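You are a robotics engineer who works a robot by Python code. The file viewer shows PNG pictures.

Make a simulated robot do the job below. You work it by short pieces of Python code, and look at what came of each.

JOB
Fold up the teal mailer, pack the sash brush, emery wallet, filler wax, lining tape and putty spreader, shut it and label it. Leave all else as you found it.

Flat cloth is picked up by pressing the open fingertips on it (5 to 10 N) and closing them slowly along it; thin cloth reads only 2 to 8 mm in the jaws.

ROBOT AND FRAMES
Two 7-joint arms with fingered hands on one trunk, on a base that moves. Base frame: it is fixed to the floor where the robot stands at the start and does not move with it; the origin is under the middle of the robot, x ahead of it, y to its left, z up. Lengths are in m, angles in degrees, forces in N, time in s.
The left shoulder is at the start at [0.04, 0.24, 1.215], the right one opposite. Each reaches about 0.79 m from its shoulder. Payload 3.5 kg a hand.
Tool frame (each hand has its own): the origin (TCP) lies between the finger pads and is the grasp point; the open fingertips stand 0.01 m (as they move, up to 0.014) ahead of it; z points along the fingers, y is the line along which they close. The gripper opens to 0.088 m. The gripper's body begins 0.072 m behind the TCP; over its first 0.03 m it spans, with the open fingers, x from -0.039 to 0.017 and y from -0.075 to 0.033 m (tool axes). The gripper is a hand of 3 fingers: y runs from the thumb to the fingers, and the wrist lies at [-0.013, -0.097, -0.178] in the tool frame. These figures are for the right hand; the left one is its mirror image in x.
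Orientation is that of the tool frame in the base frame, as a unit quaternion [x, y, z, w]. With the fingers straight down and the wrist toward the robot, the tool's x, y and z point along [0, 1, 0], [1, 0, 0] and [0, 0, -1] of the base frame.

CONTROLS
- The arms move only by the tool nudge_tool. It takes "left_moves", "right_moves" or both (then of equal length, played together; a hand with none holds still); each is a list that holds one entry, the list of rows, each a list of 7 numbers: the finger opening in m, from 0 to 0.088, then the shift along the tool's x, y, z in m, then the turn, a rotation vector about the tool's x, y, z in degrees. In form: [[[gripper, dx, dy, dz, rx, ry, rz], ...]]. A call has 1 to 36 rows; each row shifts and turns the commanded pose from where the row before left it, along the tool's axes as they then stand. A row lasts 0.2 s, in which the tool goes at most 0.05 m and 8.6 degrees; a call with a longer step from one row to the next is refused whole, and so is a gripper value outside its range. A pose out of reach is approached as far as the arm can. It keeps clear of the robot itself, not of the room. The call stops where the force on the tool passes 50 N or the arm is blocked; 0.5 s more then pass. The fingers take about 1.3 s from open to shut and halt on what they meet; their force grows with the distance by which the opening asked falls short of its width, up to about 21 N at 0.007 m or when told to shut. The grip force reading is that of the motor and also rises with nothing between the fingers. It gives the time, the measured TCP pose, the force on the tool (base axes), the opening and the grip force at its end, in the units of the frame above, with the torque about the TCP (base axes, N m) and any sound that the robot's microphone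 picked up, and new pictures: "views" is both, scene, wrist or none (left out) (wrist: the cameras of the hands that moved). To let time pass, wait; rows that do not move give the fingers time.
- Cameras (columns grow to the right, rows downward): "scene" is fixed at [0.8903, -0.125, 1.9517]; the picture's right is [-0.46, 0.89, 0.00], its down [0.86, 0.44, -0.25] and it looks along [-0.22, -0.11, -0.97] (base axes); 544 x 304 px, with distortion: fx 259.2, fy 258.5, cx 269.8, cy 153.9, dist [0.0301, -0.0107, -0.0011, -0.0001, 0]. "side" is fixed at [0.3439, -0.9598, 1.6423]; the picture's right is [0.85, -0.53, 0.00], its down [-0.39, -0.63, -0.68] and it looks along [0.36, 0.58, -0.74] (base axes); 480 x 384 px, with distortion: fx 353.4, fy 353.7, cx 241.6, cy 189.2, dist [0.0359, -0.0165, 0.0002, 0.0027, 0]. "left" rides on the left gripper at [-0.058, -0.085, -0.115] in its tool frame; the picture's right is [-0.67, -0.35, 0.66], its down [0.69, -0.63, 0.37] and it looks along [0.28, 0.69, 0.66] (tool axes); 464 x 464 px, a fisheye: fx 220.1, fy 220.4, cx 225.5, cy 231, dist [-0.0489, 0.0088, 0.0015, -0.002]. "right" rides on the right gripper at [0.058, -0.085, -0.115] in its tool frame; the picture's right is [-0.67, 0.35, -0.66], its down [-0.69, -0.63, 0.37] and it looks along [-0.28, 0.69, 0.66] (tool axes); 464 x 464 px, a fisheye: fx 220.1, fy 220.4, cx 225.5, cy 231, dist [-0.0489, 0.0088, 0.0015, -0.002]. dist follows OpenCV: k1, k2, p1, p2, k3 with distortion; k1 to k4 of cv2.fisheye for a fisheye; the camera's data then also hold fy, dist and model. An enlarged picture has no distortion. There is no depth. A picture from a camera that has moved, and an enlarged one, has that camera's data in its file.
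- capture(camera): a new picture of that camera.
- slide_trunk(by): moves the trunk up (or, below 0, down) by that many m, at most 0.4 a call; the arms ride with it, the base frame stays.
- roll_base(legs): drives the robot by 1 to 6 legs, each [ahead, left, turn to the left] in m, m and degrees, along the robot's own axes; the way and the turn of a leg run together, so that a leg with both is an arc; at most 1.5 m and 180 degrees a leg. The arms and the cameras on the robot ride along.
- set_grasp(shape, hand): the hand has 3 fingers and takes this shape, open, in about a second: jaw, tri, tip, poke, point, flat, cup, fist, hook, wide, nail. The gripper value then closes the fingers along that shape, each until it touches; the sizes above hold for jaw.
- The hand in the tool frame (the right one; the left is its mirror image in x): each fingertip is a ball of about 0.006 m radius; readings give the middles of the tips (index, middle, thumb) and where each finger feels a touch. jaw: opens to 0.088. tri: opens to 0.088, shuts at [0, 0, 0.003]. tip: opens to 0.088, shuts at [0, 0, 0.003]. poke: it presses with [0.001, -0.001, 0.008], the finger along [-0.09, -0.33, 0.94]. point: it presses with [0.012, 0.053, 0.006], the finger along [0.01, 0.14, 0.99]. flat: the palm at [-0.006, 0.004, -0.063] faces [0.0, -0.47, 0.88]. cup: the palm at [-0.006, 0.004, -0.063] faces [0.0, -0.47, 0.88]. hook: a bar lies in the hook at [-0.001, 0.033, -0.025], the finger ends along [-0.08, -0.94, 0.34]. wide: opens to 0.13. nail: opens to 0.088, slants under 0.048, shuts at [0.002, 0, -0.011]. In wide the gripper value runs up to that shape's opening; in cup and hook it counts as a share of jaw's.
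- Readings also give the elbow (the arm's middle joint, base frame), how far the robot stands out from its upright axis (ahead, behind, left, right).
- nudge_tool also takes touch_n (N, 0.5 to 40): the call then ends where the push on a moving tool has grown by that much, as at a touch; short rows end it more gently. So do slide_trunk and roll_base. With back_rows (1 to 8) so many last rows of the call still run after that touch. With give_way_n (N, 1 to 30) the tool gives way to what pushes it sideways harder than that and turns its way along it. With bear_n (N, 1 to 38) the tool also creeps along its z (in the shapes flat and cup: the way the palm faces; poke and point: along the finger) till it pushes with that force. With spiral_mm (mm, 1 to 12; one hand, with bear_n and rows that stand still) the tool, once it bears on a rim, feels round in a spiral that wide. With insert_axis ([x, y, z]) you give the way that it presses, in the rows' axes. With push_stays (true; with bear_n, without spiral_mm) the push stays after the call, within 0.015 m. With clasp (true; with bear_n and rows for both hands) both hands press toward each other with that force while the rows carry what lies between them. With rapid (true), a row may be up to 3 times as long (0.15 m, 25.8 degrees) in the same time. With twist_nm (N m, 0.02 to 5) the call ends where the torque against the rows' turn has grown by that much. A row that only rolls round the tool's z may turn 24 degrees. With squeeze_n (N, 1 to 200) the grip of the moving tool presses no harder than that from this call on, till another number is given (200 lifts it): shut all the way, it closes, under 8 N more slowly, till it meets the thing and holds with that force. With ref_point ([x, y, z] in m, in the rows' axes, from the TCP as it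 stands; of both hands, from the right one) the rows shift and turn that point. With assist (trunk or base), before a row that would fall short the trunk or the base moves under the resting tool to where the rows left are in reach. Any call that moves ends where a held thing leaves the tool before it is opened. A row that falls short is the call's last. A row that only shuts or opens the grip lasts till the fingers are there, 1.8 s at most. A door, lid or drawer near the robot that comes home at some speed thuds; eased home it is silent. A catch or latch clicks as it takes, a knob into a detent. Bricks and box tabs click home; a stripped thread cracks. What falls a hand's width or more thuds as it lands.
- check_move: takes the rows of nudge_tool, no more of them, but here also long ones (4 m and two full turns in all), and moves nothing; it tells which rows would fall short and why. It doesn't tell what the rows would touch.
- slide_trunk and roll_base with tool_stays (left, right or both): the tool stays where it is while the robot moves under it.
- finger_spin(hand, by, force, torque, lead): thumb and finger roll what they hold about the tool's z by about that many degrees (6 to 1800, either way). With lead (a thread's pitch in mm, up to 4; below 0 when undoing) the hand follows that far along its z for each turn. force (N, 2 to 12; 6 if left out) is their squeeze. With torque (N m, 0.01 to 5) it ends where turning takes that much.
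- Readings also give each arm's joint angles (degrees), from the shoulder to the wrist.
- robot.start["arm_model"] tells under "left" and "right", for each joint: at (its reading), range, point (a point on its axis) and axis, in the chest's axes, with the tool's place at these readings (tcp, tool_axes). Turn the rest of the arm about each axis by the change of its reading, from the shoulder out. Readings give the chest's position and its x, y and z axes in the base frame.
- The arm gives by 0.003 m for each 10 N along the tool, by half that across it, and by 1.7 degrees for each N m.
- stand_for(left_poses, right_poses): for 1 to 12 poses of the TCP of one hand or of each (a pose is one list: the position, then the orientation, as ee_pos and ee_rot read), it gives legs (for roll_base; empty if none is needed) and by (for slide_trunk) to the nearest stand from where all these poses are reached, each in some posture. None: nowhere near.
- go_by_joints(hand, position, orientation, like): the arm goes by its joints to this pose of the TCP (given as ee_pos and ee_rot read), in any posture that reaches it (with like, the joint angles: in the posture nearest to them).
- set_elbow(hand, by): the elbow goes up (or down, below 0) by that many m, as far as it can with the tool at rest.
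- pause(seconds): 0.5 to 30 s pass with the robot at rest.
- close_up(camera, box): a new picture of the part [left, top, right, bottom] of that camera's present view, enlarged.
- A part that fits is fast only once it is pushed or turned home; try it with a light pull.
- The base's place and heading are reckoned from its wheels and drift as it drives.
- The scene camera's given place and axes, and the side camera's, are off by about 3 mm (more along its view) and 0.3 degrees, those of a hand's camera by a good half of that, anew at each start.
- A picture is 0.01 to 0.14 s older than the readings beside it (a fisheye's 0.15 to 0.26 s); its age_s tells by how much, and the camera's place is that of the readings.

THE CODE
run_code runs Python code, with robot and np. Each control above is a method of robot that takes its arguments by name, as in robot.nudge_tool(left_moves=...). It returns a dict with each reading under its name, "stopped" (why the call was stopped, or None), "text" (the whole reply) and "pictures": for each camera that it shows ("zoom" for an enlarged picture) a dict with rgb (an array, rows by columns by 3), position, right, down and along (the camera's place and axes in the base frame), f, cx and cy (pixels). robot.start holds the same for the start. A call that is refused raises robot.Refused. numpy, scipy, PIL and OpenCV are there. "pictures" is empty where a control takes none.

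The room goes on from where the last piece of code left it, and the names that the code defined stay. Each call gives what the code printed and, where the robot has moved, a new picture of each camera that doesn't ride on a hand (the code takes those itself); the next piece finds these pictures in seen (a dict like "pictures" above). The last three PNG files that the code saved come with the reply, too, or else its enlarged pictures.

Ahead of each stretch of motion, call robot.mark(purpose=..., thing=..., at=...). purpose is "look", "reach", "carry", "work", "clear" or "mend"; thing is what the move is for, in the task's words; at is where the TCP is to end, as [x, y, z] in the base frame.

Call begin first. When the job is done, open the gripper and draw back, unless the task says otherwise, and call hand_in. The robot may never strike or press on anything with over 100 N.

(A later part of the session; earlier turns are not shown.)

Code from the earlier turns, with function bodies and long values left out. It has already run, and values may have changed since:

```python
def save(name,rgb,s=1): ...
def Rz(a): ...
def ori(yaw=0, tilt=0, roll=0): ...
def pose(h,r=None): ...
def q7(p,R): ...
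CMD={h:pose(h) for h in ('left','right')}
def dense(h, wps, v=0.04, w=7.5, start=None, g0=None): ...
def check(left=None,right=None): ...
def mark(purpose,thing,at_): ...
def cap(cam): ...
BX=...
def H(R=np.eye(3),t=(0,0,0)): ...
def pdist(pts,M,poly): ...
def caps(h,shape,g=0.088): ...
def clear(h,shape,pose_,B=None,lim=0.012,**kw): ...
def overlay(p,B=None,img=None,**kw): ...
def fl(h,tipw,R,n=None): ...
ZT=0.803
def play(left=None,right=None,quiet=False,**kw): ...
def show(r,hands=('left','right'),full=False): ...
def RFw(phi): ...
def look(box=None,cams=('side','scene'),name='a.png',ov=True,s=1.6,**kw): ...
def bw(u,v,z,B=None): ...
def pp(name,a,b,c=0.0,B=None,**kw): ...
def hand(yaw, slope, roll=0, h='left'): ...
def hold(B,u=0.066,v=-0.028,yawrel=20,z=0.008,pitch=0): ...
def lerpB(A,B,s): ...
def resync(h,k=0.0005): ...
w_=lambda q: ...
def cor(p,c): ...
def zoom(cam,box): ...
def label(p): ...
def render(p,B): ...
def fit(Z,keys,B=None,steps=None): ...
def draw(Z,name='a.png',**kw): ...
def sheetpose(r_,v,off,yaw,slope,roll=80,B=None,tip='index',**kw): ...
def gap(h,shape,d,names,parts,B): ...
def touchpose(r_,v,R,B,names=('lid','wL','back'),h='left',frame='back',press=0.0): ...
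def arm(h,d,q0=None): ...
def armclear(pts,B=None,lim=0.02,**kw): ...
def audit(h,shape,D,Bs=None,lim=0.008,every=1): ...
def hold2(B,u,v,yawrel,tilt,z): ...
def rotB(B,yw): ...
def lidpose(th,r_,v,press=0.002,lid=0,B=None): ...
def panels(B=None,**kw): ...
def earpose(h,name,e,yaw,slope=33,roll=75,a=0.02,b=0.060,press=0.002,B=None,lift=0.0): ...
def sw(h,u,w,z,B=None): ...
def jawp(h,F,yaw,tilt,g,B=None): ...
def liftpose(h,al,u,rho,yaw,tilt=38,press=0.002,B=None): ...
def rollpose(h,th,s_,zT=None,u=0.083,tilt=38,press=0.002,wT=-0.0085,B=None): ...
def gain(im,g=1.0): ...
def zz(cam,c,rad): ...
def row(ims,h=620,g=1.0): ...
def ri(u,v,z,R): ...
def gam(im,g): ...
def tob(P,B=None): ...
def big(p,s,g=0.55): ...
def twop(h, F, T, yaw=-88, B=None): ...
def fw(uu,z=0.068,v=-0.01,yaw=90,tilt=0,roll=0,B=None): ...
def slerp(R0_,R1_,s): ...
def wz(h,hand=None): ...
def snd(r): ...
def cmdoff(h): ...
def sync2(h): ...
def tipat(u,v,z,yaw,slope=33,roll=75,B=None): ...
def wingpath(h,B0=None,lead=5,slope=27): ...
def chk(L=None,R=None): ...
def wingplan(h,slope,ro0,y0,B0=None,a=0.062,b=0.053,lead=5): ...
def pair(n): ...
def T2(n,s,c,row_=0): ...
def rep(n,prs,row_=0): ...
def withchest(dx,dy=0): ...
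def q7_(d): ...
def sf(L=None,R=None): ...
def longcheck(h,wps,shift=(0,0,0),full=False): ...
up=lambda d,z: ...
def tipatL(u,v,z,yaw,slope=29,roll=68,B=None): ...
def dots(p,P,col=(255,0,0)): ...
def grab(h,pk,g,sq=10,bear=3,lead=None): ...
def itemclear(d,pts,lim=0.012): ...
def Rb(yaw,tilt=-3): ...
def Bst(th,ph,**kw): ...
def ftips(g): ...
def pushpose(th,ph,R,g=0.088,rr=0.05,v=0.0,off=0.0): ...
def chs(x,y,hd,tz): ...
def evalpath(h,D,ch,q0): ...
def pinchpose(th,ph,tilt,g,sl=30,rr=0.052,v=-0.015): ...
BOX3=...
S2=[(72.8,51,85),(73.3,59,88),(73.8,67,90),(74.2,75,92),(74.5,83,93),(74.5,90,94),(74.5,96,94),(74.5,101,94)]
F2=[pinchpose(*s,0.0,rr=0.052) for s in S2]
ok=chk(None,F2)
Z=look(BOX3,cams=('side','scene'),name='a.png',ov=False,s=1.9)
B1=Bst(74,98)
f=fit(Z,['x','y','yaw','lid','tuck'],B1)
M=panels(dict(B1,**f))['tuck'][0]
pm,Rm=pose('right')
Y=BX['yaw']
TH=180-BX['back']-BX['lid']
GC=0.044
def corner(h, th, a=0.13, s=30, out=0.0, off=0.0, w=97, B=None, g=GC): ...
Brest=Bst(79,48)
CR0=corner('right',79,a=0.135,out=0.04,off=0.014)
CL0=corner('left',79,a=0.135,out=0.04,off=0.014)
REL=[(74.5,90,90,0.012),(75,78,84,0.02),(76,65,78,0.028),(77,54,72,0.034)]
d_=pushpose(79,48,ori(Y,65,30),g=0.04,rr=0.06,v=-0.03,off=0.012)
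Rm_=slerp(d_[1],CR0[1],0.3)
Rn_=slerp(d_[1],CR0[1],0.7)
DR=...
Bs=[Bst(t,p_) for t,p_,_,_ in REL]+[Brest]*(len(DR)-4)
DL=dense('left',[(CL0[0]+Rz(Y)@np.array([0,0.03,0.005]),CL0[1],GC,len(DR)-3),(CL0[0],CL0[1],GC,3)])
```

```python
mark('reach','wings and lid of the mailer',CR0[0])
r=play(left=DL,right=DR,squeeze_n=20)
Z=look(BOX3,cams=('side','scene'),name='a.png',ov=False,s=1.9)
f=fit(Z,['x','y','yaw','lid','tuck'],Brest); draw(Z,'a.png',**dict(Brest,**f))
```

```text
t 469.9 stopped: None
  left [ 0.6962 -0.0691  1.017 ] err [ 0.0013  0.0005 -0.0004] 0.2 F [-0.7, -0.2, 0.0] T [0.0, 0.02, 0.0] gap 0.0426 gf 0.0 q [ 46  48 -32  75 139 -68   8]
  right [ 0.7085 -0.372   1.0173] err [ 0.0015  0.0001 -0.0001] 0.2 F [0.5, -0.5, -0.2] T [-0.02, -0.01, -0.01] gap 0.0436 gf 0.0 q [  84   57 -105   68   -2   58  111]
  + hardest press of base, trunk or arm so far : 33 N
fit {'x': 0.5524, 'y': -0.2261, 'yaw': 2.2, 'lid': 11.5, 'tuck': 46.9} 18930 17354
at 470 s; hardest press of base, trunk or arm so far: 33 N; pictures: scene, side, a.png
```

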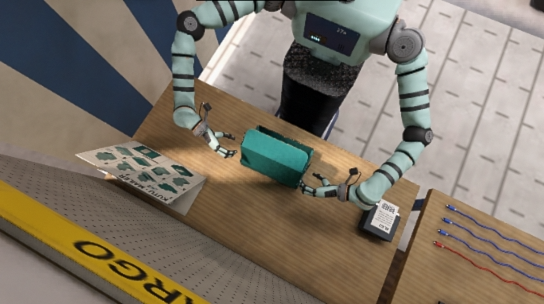

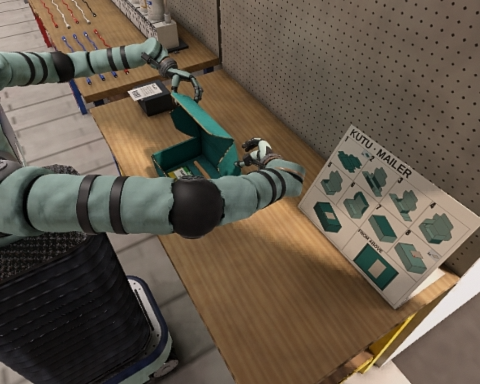

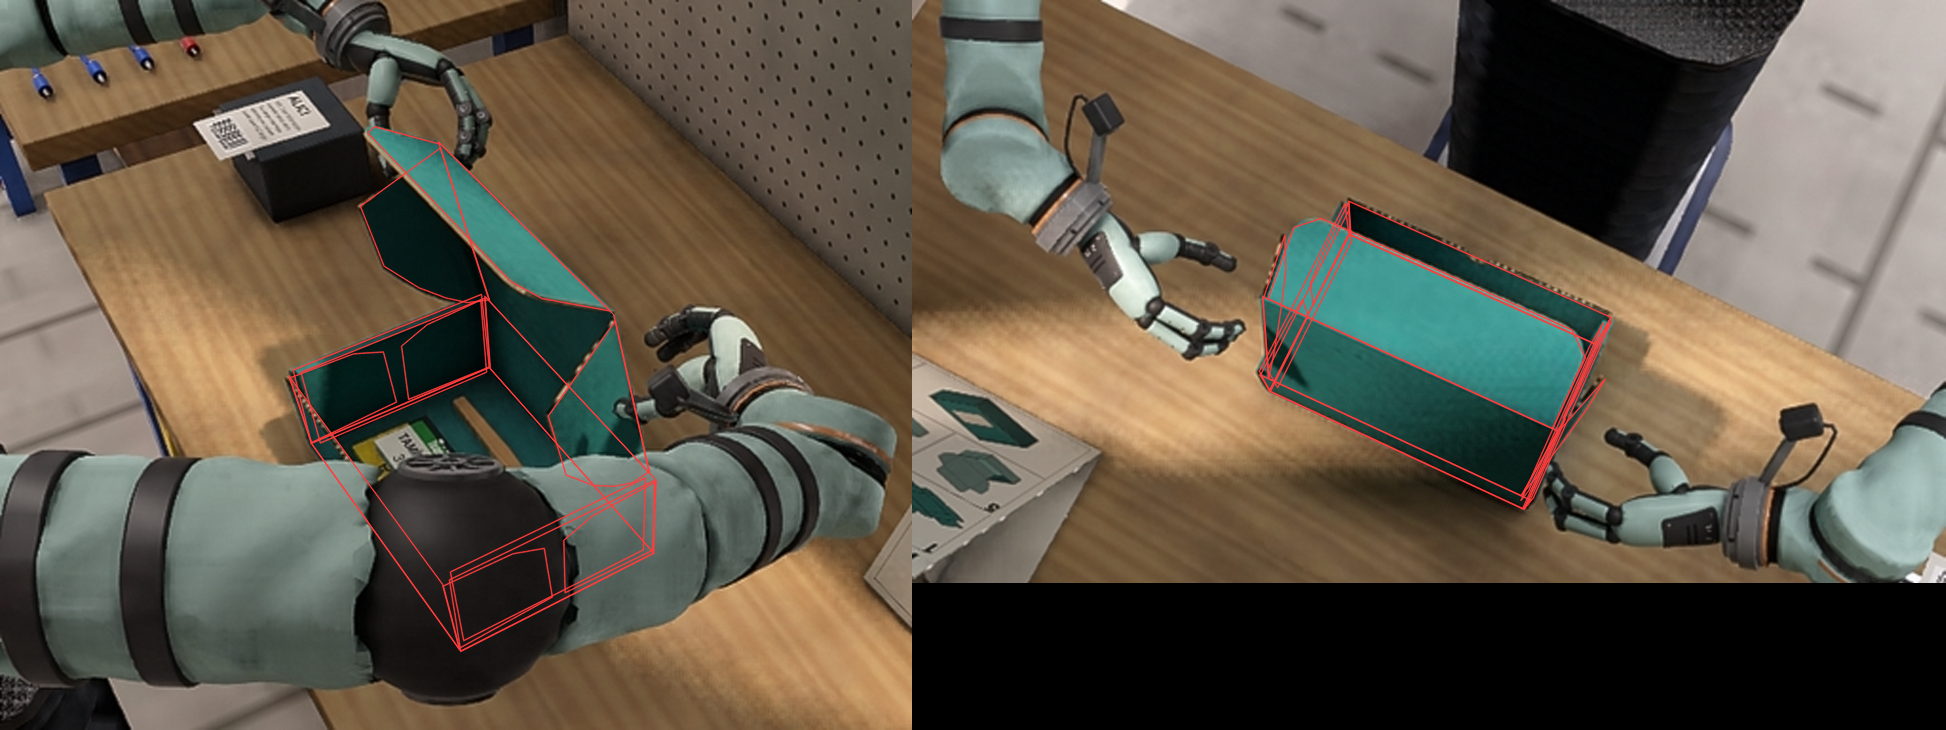

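```python
BX.update(f); Y=BX['yaw']
ims=[]
for h,sg in (('left',1),('right',-1)):
    p=zz(h,bw(0.13,sg*0.125,0.17),0.10); q=big(p,1.9,0.7); ims.append(overlay(q))
save('a.png',np.hstack(ims))
```

```text
at 470 s; hardest press of base, trunk or arm so far: 33 N; pictures: a.png
```

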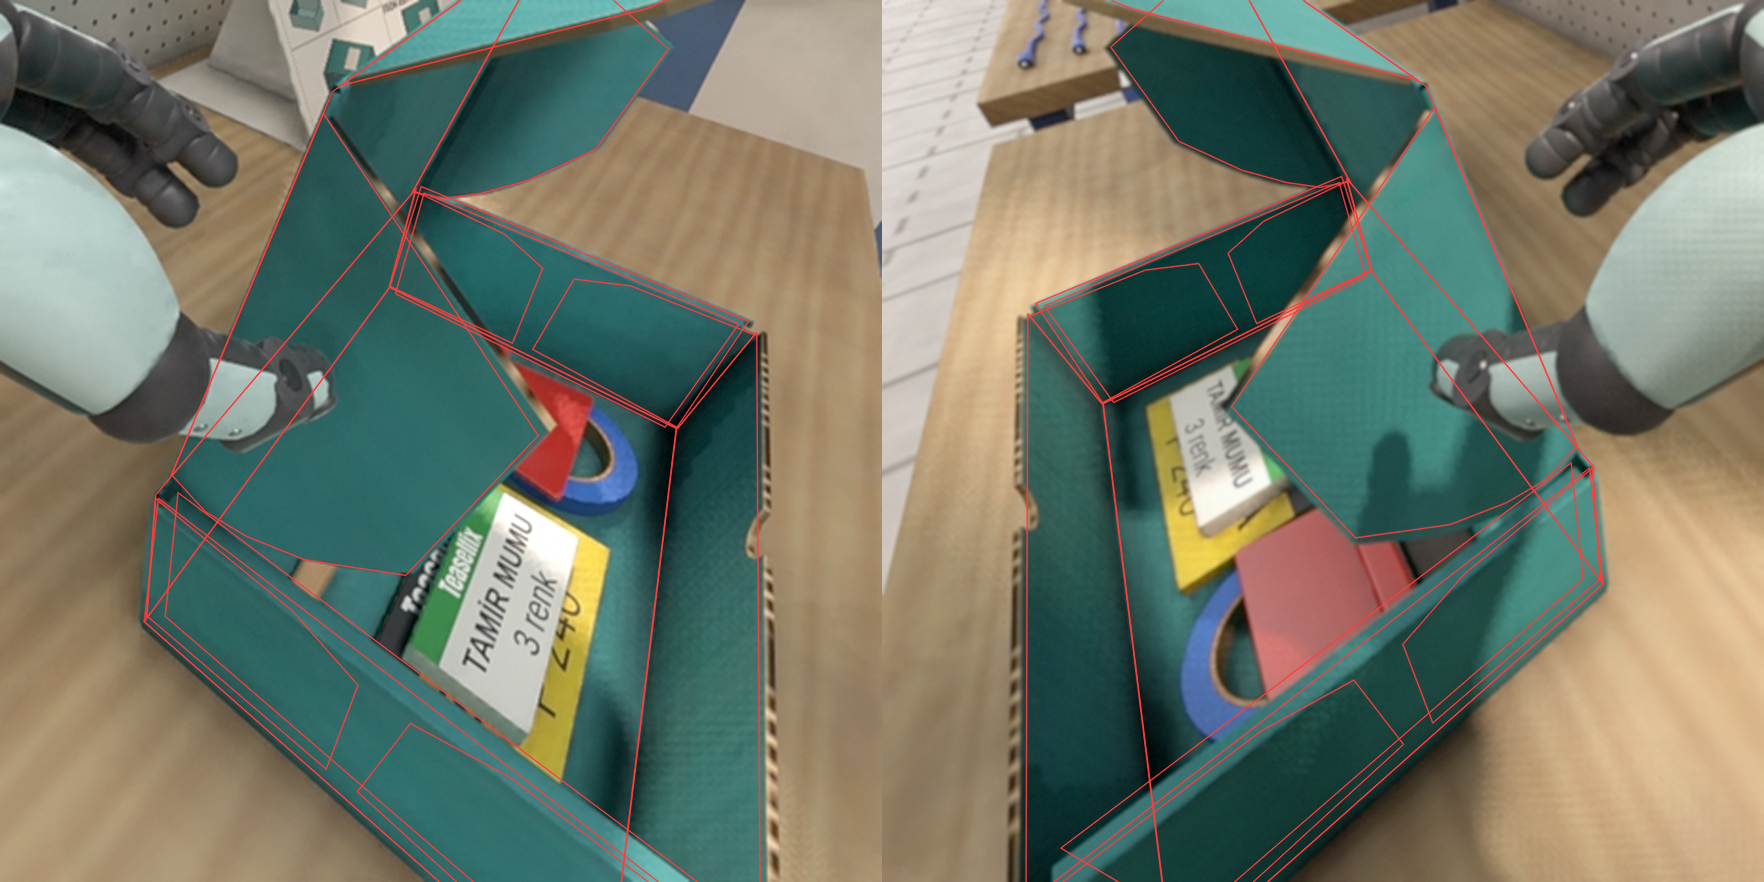

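```python
seq=[(80,0.135,0.025,0.013),(80,0.135,0.012,0.010),(80,0.135,0.004,0.006),(80,0.135,0.0,0.002),(77,0.133,0,0),(73,0.130,0,0),(69,0.127,0,0),(65,0.125,0,0),(61,0.124,0,0),(57,0.123,0,0)]
DL=[corner('left',t,a=a,out=o,off=of) for t,a,o,of in seq]; DR=[corner('right',t,a=a,out=o,off=of) for t,a,o,of in seq]
ok=chk(DL,DR); print(ok)
if ok.startswith('every'):
    mark('work','wings and lid of the mailer',corner('right',38,a=0.123)[0])
    r=play(left=DL,right=DR)
    B1=Bst(57,47,wL=95,wR=95)
    Z=look(BOX3,cams=('side','scene'),name='a.png',ov=False,s=1.9)
    f=fit(Z,['x','y','yaw','lid'],B1); draw(Z,'a.png',**dict(B1,**f))
    ims=[]
    for h,sg in (('left',1),('right',-1)):
        p=zz(h,bw(0.12,sg*0.125,0.13),0.08); q=big(p,1.9,0.7); ims.append(q['rgb'])
    save('b.png',np.hstack(ims))
```

```text
every row is in reach
t 472.3 stopped: None
  left [ 0.6448 -0.1127  0.9808] err [0.0007 0.0001 0.0006] 0.5 F [-0.3, -0.2, 0.3] T [0.0, 0.05, -0.04] gap 0.0443 gf 0.1 q [ 30  45 -27  95 122 -49 -10]
  right [ 0.6529 -0.3326  0.9809] err [ 0.0004 -0.0006  0.0007] 0.3 F [1.7, 0.7, 2.9] T [0.05, -0.03, -0.01] gap 0.0401 gf 2.2 q [ 66  63 -86  92   6  33  87]
  + left_touch : [None, None, [-0.0019, -0.0245, 0.0049]]
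  + right_touch : [[0.0061, 0.0259, 0.0057], None, [0.0033, -0.0207, 0.0059]]
  + hardest press of base, trunk or arm so far : 33 N
fit {'x': 0.5498, 'y': -0.2262, 'yaw': 2.6, 'lid': 32.2} 20659 17997
at 472 s; hardest press of base, trunk or arm so far: 33 N; pictures: scene, side, a.png, b.png
```

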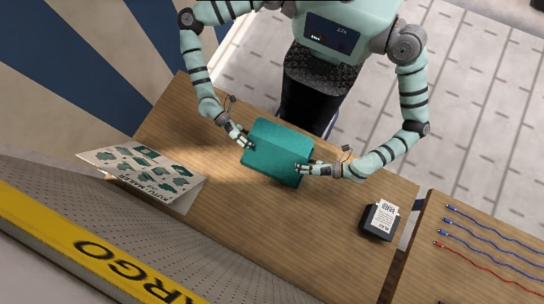

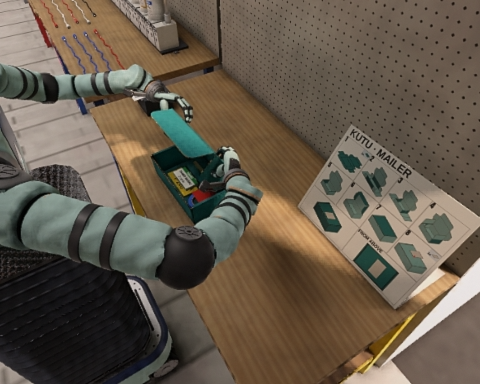

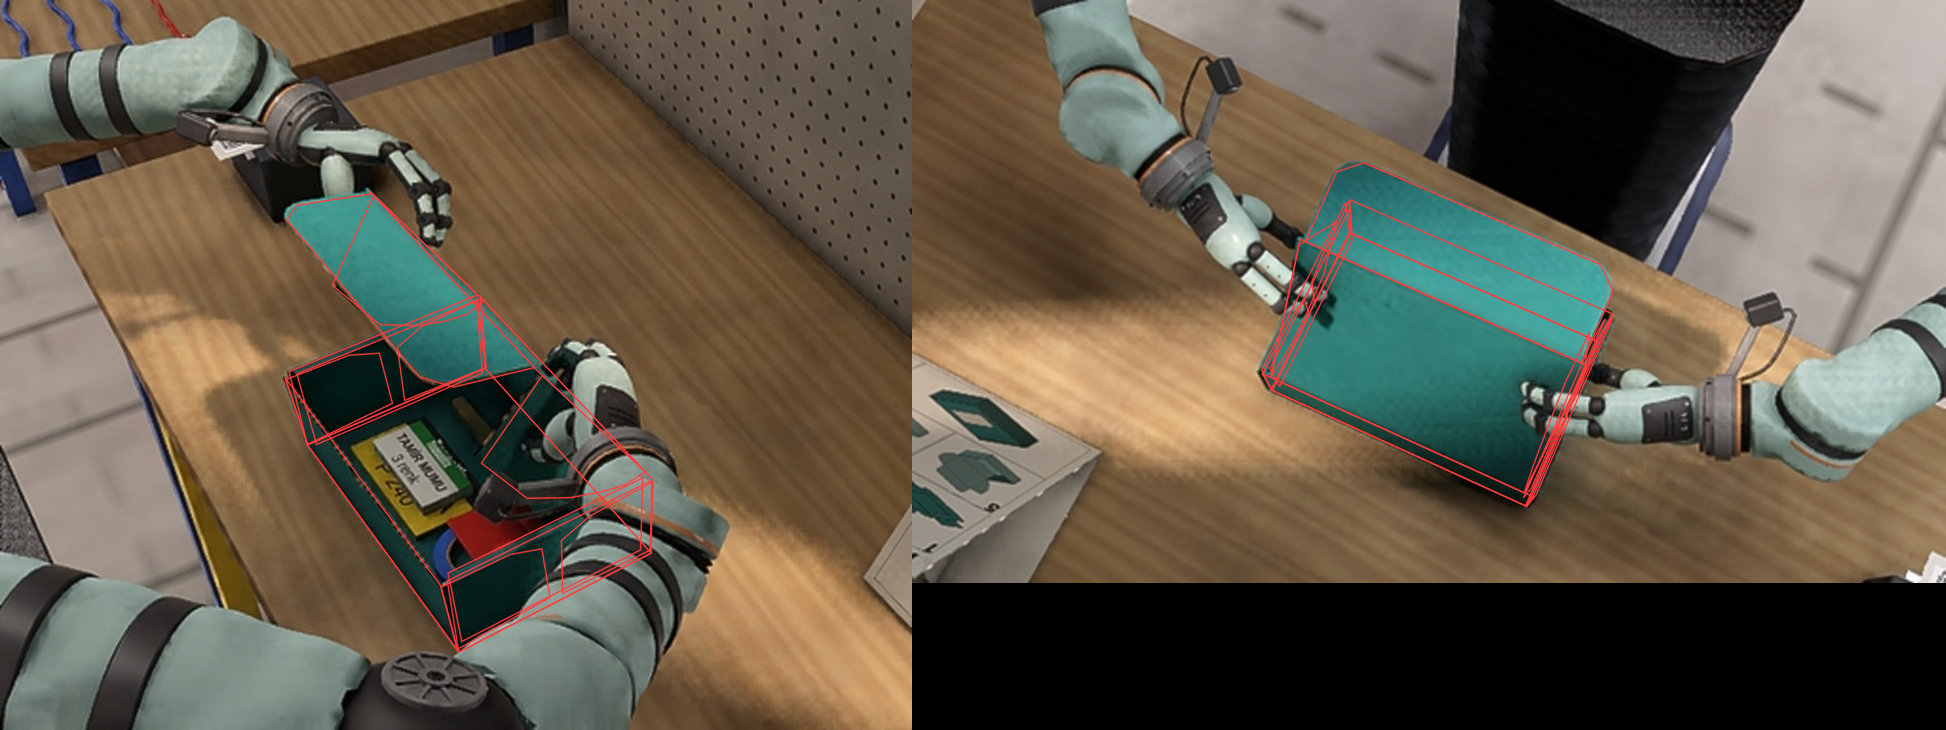

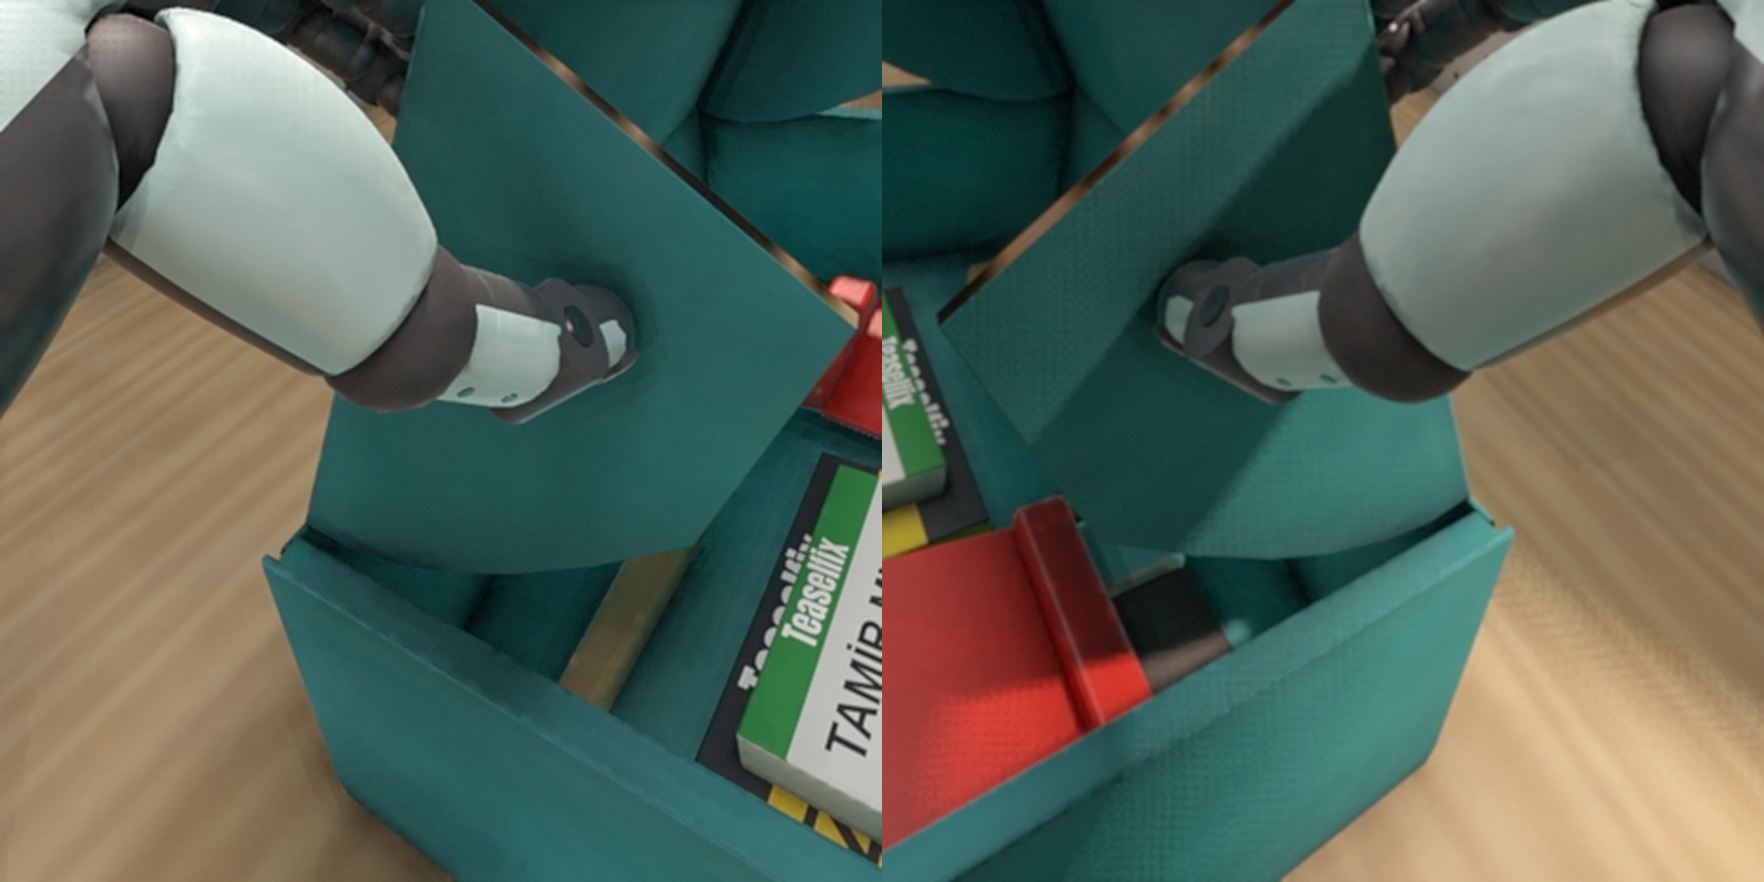

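```python
BX.update(f); BX.update(wL=95,wR=95); Y=BX['yaw']
seq=[(54,0.123,0.0,-0.0005),(49,0.123,0.001,-0.001),(44,0.123,0.002,-0.001),(40,0.123,0.003,-0.001),(36,0.123,0.005,-0.001)]
DL=[corner('left',t,a=a,out=o,off=of-0.001) for t,a,o,of in seq]; DR=[corner('right',t,a=a,out=o,off=of) for t,a,o,of in seq]
for h,D in (('left',DL),('right',DR)): audit(h,'jaw',D,[Bst(s[0],47) for s in seq],lim=0.01,every=2)
ok=chk(DL,DR); print(ok)
if ok.startswith('every'):
    mark('work','wings and lid of the mailer',DR[-1][0])
    r=play(left=DL,right=DR)
    B1=Bst(36,47,wL=90,wR=90)
    Z=look(BOX3,cams=('side','scene'),name='a.png',ov=False,s=1.9)
    f=fit(Z,['x','y','yaw','lid','tuck'],B1); draw(Z,'a.png',**dict(B1,**f))
    ims=[]
    for h,sg in (('left',1),('right',-1)):
        p=zz(h,bw(0.09,sg*0.125,0.11),0.09); q=big(p,1.9,0.7); ims.append(overlay(q,**dict(B1,**f)))
    save('b.png',np.hstack(ims))
```

```text
0 ['index-lid -2', 'middle-lid 2', 'thumb-wL -2'] [] [ 27  44 -26  98 120 -47 -14] 0.0 elb [0.33 0.2  1.02]
2 ['index-lid -2', 'middle-lid 1', 'thumb-wL 0'] [] [ 20  40 -22 100 119 -46 -28] 0.0 elb [0.3  0.19 1.  ]
4 ['index-lid -2', 'middle-lid 1', 'thumb-wL 3'] [] [ 15  36 -18 100 120 -48 -40] 0.0 elb [0.27 0.18 0.98]
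0 ['index-lid -1', 'middle-lid 3', 'thumb-wR -2'] [] [ 63  63 -84  93   6  32  83] 0.0 elb [ 0.41 -0.68  1.18]
2 ['index-lid -1', 'middle-lid 2', 'thumb-wR 0'] [] [ 53  63 -75  96   6  31  69] 0.0 elb [ 0.39 -0.69  1.14]
4 ['index-lid -1', 'middle-lid 2', 'thumb-wR 3'] [] [ 45  62 -68  96   4  32  58] 0.0 elb [ 0.37 -0.69  1.12]
every row is in reach
t 473.7 stopped: None
  left [ 0.6115 -0.1073  0.9441] err [0.001  0.0016 0.0003] 0.3 F [0.7, 0.6, 0.2] T [0.01, -0.02, 0.02] gap 0.0436 gf 0.0 q [ 15  36 -18 101 120 -48 -40]
  right [ 0.6221 -0.3375  0.9443] err [ 0.0006  0.0001 -0.0003] 0.2 F [1.1, -0.4, 0.0] T [-0.02, -0.03, 0.03] gap 0.0412 gf 0.4 q [ 45  62 -68  96   4  32  58]
  + left_touch : [[-0.0056, 0.0246, 0.0045], None, None]
  + right_touch : [[0.0074, 0.0245, 0.0069], None, [0.0033, -0.0227, 0.0067]]
  + hardest press of base, trunk or arm so far : 33 N
fit {'x': 0.5478, 'y': -0.2268, 'yaw': 3.1, 'lid': 54.5, 'tuck': 41.5} 12510 10426
at 474 s; hardest press of base, trunk or arm so far: 33 N; pictures: scene, side, a.png, b.png
```

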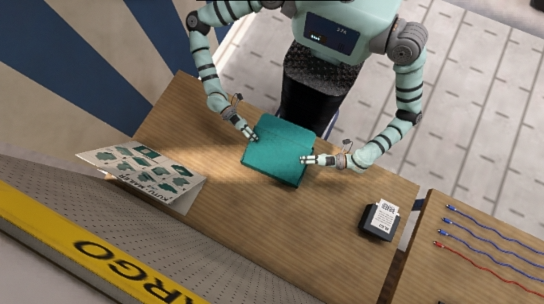

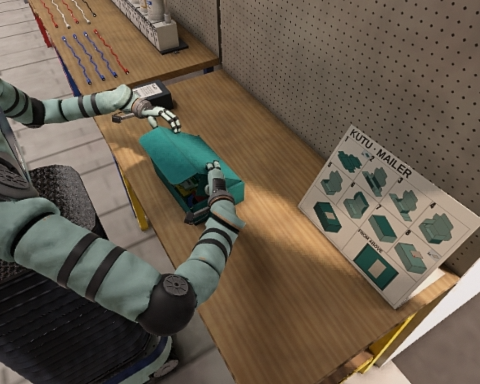

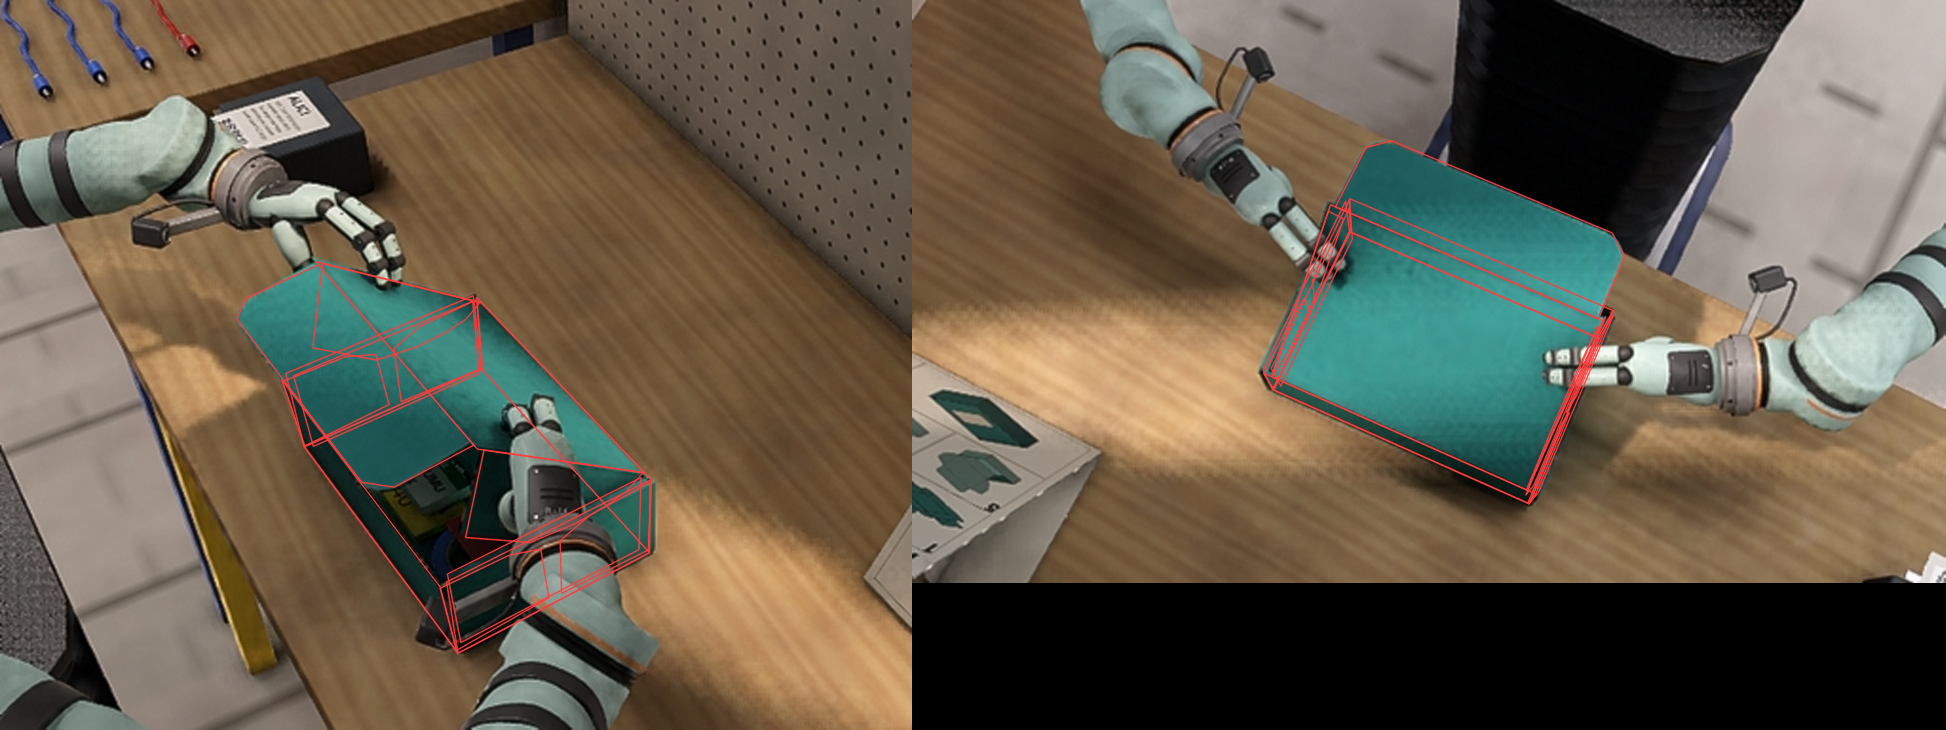

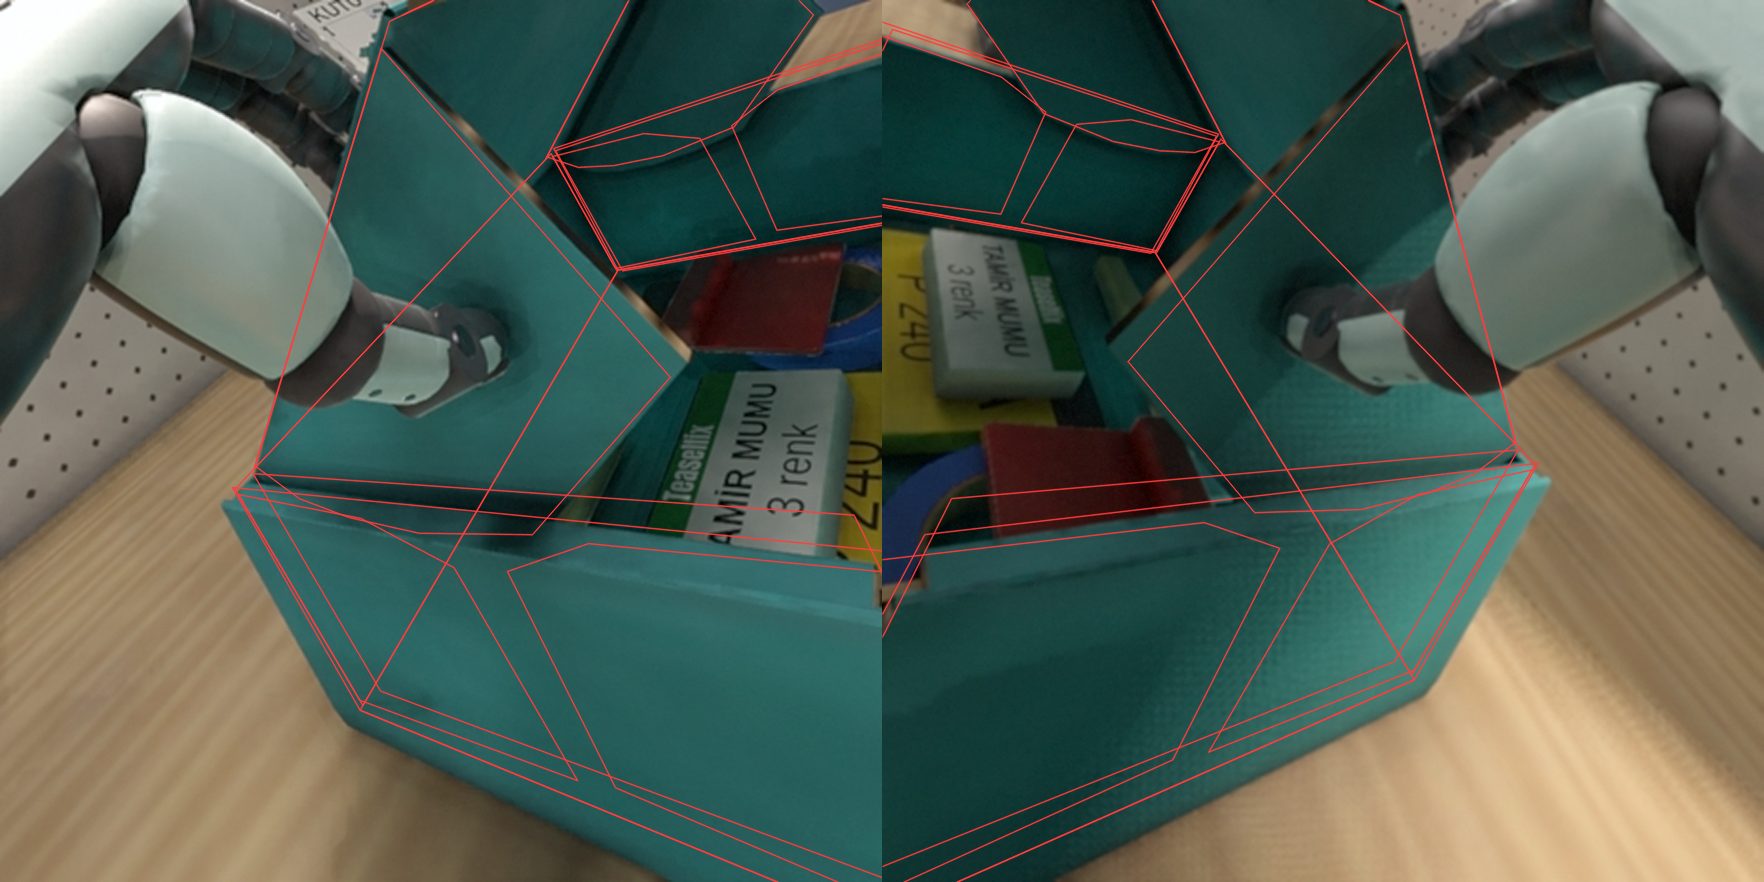

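```python
BX.update(f); BX.update(wL=90,wR=90,front=85.5); Y=BX['yaw']; TH=180-BX['back']-BX['lid']; print(TH)
def backstop(yw,tl,rl,v=0.02,z=0.055,g=0.088,off=0.0):
    R=ori(Y+yw,tl,rl); T=(ftips(g)*np.array([-1,1,1]))@R.T; M=panels()['back'][0]; n=M[:3,2]; dn=T@n
    return (pp('back',z,v,-0.006-off)-T.mean(0)-n*(dn.max()-dn.mean()),R,g)
for g in (0.088,0.06):
  for (yw,tl,rl) in [(-90,20,0),(-90,30,0),(-90,20,15),(-90,10,0),(-80,20,0),(-80,20,-10),(-70,20,-20),(-95,15,10),(-90,0,10),(-70,10,-10),(-60,10,-20)]:
    d=backstop(yw,tl,rl,g=g); q,e,pts=arm('left',d)
    print(g,(yw,tl,rl),q.round(0).astype(int),round(e,3),clear('left','jaw',d,BX,lim=0.012),armclear(pts,BX))
```

```text
37.099999999999994
0.088 (-90, 20, 0) [ 59  15 -25  26 121 -85 -71] 0.0 ['palm-lid 12', 'index-back -5', 'index-lid -5', 'thumb-back -7', 'thumb-lid -7', 'thumb-eBL 1', 'thumb-wL -4', 'thumb-sL 3', 'thumb-iL 2'] []
0.088 (-90, 30, 0) [ 63  14 -46  11 156 -85 -87] 0.002 ['palm-back 6', 'palm-lid 3', 'palm-eBL 12', 'palm-wL 8', 'palm-sL 9', 'palm-iL 10', 'index-back -5', 'index-lid -5', 'middle-back 12', 'middle-lid 12', 'thumb-floor 7', 'thumb-back -9', 'thumb-lid -9', 'thumb-eBL -4', 'thumb-wL -7', 'thumb-sL -2', 'thumb-iL -2', 'thumb-TABLE 0'] []
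0.088 (-90, 20, 15) [ 45  22 -29  56 110 -65 -71] 0.0 ['palm-lid -4', 'palm-wL 5', 'index-back -6', 'index-lid -8', 'middle-back 4', 'middle-lid 4', 'thumb-back -8', 'thumb-lid -14', 'thumb-eBL 0', 'thumb-wL -8', 'thumb-sL 2', 'thumb-iL -4'] []
0.088 (-90, 10, 0) [ 59  19 -33  38 114 -82 -58] 0.0 ['index-back -5', 'index-lid -5', 'thumb-back -1', 'thumb-lid -1', 'thumb-eBL 9', 'thumb-wL 3', 'thumb-sL 10', 'thumb-iL 7'] []
0.088 (-80, 20, 0) [ 48  22 -30  51 114 -69 -57] 0.0 ['palm-lid 6', 'index-back -8', 'index-lid -7', 'middle-back 10', 'middle-lid 10', 'thumb-back -5', 'thumb-lid -13', 'thumb-eBL 2', 'thumb-wL -7', 'thumb-sL 3', 'thumb-iL -3'] []
0.088 (-80, 20, -10) [ 57  16 -26  28 122 -84 -59] 0.0 ['index-back -4', 'index-lid -4', 'thumb-back -14', 'thumb-lid -13', 'thumb-eBL -0', 'thumb-wL -8', 'thumb-sL 1', 'thumb-iL -3'] []
0.088 (-70, 20, -20) [ 55  17 -26  31 124 -83 -50] 0.0 ['index-back -3', 'index-lid -2', 'thumb-back -7', 'thumb-lid -13', 'thumb-eBL 1', 'thumb-wL -8', 'thumb-sL 2', 'thumb-iL -4'] []
0.088 (-95, 15, 10) [ 53  20 -30  44 114 -77 -70] 0.0 ['palm-lid 8', 'index-back -8', 'index-lid -7', 'middle-back 7', 'middle-lid 7', 'thumb-back -8', 'thumb-lid -8', 'thumb-eBL 3', 'thumb-wL -4', 'thumb-sL 5', 'thumb-iL 2'] []
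0.088 (-90, 0, 10) [ 55  24 -41  59  98 -73 -46] 0.0 ['index-back -7', 'index-lid -7', 'middle-back 7', 'middle-lid 7', 'thumb-back -4', 'thumb-lid -4', 'thumb-eBL 7', 'thumb-wL 4', 'thumb-sL 9', 'thumb-iL 9'] []
0.088 (-70, 10, -10) [ 51  24 -37  55 108 -70 -33] 0.0 ['index-back -6', 'index-lid -6', 'thumb-back 5', 'thumb-lid -14', 'thumb-eBL 10', 'thumb-wL -0', 'thumb-sL 12', 'thumb-iL 6'] []
0.088 (-60, 10, -20) [ 50  25 -37  55 111 -69 -24] 0.0 ['cam-lid 11', 'cam-wL 11', 'index-back -4', 'index-lid -4', 'middle-back 11', 'thumb-back 11', 'thumb-lid -14', 'thumb-wL 2', 'thumb-iL 7'] []
0.06 (-90, 20, 0) [ 59  15 -26  27 120 -84 -69] 0.0 ['index-back -5', 'index-lid -5', 'thumb-back -7', 'thumb-lid -7', 'thumb-wL 9'] []
0.06 (-90, 30, 0) [ 64  13 -42  11 151 -85 -86] 0.002 ['palm-lid 8', 'index-back -5', 'index-lid -5', 'thumb-back -8', 'thumb-lid -8', 'thumb-eBL 9', 'thumb-wL 1', 'thumb-sL 10', 'thumb-iL 6'] []
0.06 (-90, 20, 15) [ 46  21 -30  57 109 -64 -70] 0.0 ['palm-lid 0', 'palm-wL 11', 'flange-lid 10', 'flange-wL 10', 'index-back -7', 'index-lid -7', 'middle-back 5', 'middle-lid 5', 'thumb-back -7', 'thumb-lid -13', 'thumb-wL 7', 'thumb-iL 12'] []
0.06 (-90, 10, 0) [ 59  17 -34  37 113 -81 -57] 0.0 ['index-back -5', 'index-lid -5', 'thumb-back 0', 'thumb-lid 0'] []
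0.06 (-80, 20, 0) [ 49  21 -31  51 113 -69 -56] 0.0 ['palm-lid 11', 'index-back -7', 'index-lid -6', 'thumb-back -7', 'thumb-lid -13', 'thumb-wL 9'] []
0.06 (-80, 20, -10) [ 59  15 -26  27 121 -83 -59] 0.0 ['index-back -2', 'index-lid -2', 'thumb-back -11', 'thumb-lid -11', 'thumb-wL 8'] []
0.06 (-70, 20, -20) [ 58  15 -25  27 123 -82 -50] 0.0 ['index-back -1', 'index-lid 1', 'thumb-back -11', 'thumb-lid -12', 'thumb-wL 7', 'thumb-iL 11'] []
0.06 (-95, 15, 10) [ 54  19 -31  45 113 -75 -69] 0.0 ['palm-lid 11', 'index-back -7', 'index-lid -7', 'middle-back 7', 'middle-lid 7', 'thumb-back -6', 'thumb-lid -6', 'thumb-wL 10'] []
0.06 (-90, 0, 10) [ 56  23 -41  58  97 -72 -45] 0.0 ['cam-lid 11', 'cam-wL 11', 'index-back -7', 'index-lid -7', 'middle-back 7', 'middle-lid 7', 'thumb-back -4', 'thumb-lid -4'] []
0.06 (-70, 10, -10) [ 53  22 -37  53 108 -70 -33] 0.0 ['cam-lid 7', 'cam-wL 7', 'index-back -2', 'index-lid -2', 'thumb-back 3', 'thumb-lid -8'] []
0.06 (-60, 10, -20) [ 52  23 -37  52 111 -68 -24] 0.0 ['cam-lid 6', 'cam-wL 6', 'index-back -1', 'index-lid 1', 'middle-back 11', 'thumb-back 5', 'thumb-lid -12'] []
at 474 s; hardest press of base, trunk or arm so far: 33 N; pictures: none, as the robot has not moved
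```

```python
import itertools
PPn=panels(); nb=PPn['back'][0][:3,2]; Ob=PPn['back'][0][:3,3]
def bs_eval(yw,tl,rl,g,v,z):
    R=ori(Y+yw,tl,rl); C=caps('left','jaw',g); T=(ftips(g)*np.array([-1,1,1]))@R.T
    p=pp('back',z,v,-0.03)-T.mean(0)
    # slide toward the wall until a finger touches
    for it in range(4):
        gmin=min((pdist(C[n][0]@R.T+p,*PPn[k])-C[n][1]).min() for n in ('index','middle') for k in ('back','lid'))
        p=p+nb*(gmin-0.0)
    oth=min((pdist(C[n][0]@R.T+p,*PPn[k])-C[n][1]-0.001).min() for n in ('thumb','palm','flange','wrist','cam') for k in ('back','lid','sL','wL'))
    tb=min(((C[n][0]@R.T+p)[:,2]-C[n][1]-ZT).min() for n in C)
    tipgap=-((p+T-Ob)@nb).max()-0.006
    return (p,R,g),oth,tb,tipgap
res=[]
for yw,tl,rl,g in itertools.product((-110,-100,-90,-80,-70),(-20,-10,0,10,20),(-25,-15,-5),(0.088,0.05,0.02)):
    d,oth,tb,tg=bs_eval(yw,tl,rl,g,0.035,0.06)
    if oth>0.004 and tb>0.01:
        q,e,pts=arm('left',d); res.append((round(q[3]),(yw,tl,rl,g),round(oth,3),round(tg,3),q.round(0).astype(int).tolist(),round(e,3)))
res.sort(key=lambda x:-x[0])
for x in res[:25]: print(x)
```

```text
(31, (-90, -20, -5, 0.088), np.float64(0.011), np.float64(0.0), [72, 13, -46, 31, 102, -96, -33], np.float64(0.0))
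(11, (-110, -20, -25, 0.088), np.float64(0.038), np.float64(-0.0), [83, 8, -84, 11, 142, -92, -53], np.float64(0.016))
(11, (-110, -20, -25, 0.05), np.float64(0.023), np.float64(-0.0), [83, 6, -84, 11, 141, -91, -52], np.float64(0.016))
(11, (-110, -20, -25, 0.02), np.float64(0.013), np.float64(-0.0), [83, 5, -85, 11, 142, -89, -52], np.float64(0.016))
(11, (-110, -20, -15, 0.088), np.float64(0.038), np.float64(0.0), [83, 8, -84, 11, 140, -91, -59], np.float64(0.01))
(11, (-110, -20, -15, 0.05), np.float64(0.023), np.float64(0.0), [83, 6, -84, 11, 140, -90, -58], np.float64(0.01))
(11, (-110, -20, -15, 0.02), np.float64(0.018), np.float64(0.004), [83, 5, -84, 11, 139, -87, -58], np.float64(0.011))
(11, (-110, -20, -5, 0.088), np.float64(0.037), np.float64(0.0), [82, 8, -77, 11, 133, -91, -63], np.float64(0.003))
(11, (-110, -20, -5, 0.05), np.float64(0.026), np.float64(0.004), [82, 6, -79, 11, 134, -88, -63], np.float64(0.004))
(11, (-110, -20, -5, 0.02), np.float64(0.022), np.float64(0.009), [82, 5, -82, 11, 135, -85, -64], np.float64(0.005))
(11, (-110, -10, -25, 0.088), np.float64(0.036), np.float64(-0.0), [81, 10, -84, 11, 150, -91, -59], np.float64(0.017))
(11, (-110, -10, -25, 0.05), np.float64(0.024), np.float64(-0.0), [81, 9, -84, 11, 149, -91, -58], np.float64(0.017))
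(11, (-110, -10, -25, 0.02), np.float64(0.014), np.float64(-0.0), [81, 7, -84, 11, 149, -90, -58], np.float64(0.017))
(11, (-110, -10, -15, 0.088), np.float64(0.036), np.float64(0.0), [81, 10, -83, 11, 148, -90, -65], np.float64(0.011))
(11, (-110, -10, -15, 0.05), np.float64(0.024), np.float64(0.0), [81, 9, -83, 11, 148, -89, -64], np.float64(0.011))
(11, (-110, -10, -15, 0.02), np.float64(0.016), np.float64(0.002), [81, 7, -84, 11, 148, -88, -64], np.float64(0.011))
(11, (-110, -10, -5, 0.088), np.float64(0.035), np.float64(0.0), [80, 10, -79, 11, 145, -89, -71], np.float64(0.005))
(11, (-110, -10, -5, 0.05), np.float64(0.025), np.float64(0.002), [80, 9, -80, 11, 145, -88, -70], np.float64(0.005))
(11, (-110, -10, -5, 0.02), np.float64(0.02), np.float64(0.006), [81, 7, -81, 11, 145, -86, -70], np.float64(0.006))
(11, (-110, 0, -25, 0.088), np.float64(0.037), np.float64(-0.0), [78, 12, -81, 11, 155, -91, -65], np.float64(0.019))
(11, (-110, 0, -25, 0.05), np.float64(0.024), np.float64(-0.0), [79, 11, -81, 11, 155, -91, -64], np.float64(0.019))
(11, (-110, 0, -25, 0.02), np.float64(0.014), np.float64(-0.0), [79, 10, -80, 11, 154, -90, -63], np.float64(0.018))
(11, (-110, 0, -15, 0.088), np.float64(0.037), np.float64(-0.0), [78, 13, -80, 11, 154, -90, -71], np.float64(0.013))
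(11, (-110, 0, -15, 0.05), np.float64(0.024), np.float64(-0.0), [79, 11, -81, 11, 155, -89, -70], np.float64(0.013))
(11, (-110, 0, -15, 0.02), np.float64(0.015), np.float64(0.001), [79, 10, -81, 11, 155, -89, -69], np.float64(0.012))
at 474 s; hardest press of base, trunk or arm so far: 33 N; pictures: none, as the robot has not moved
```

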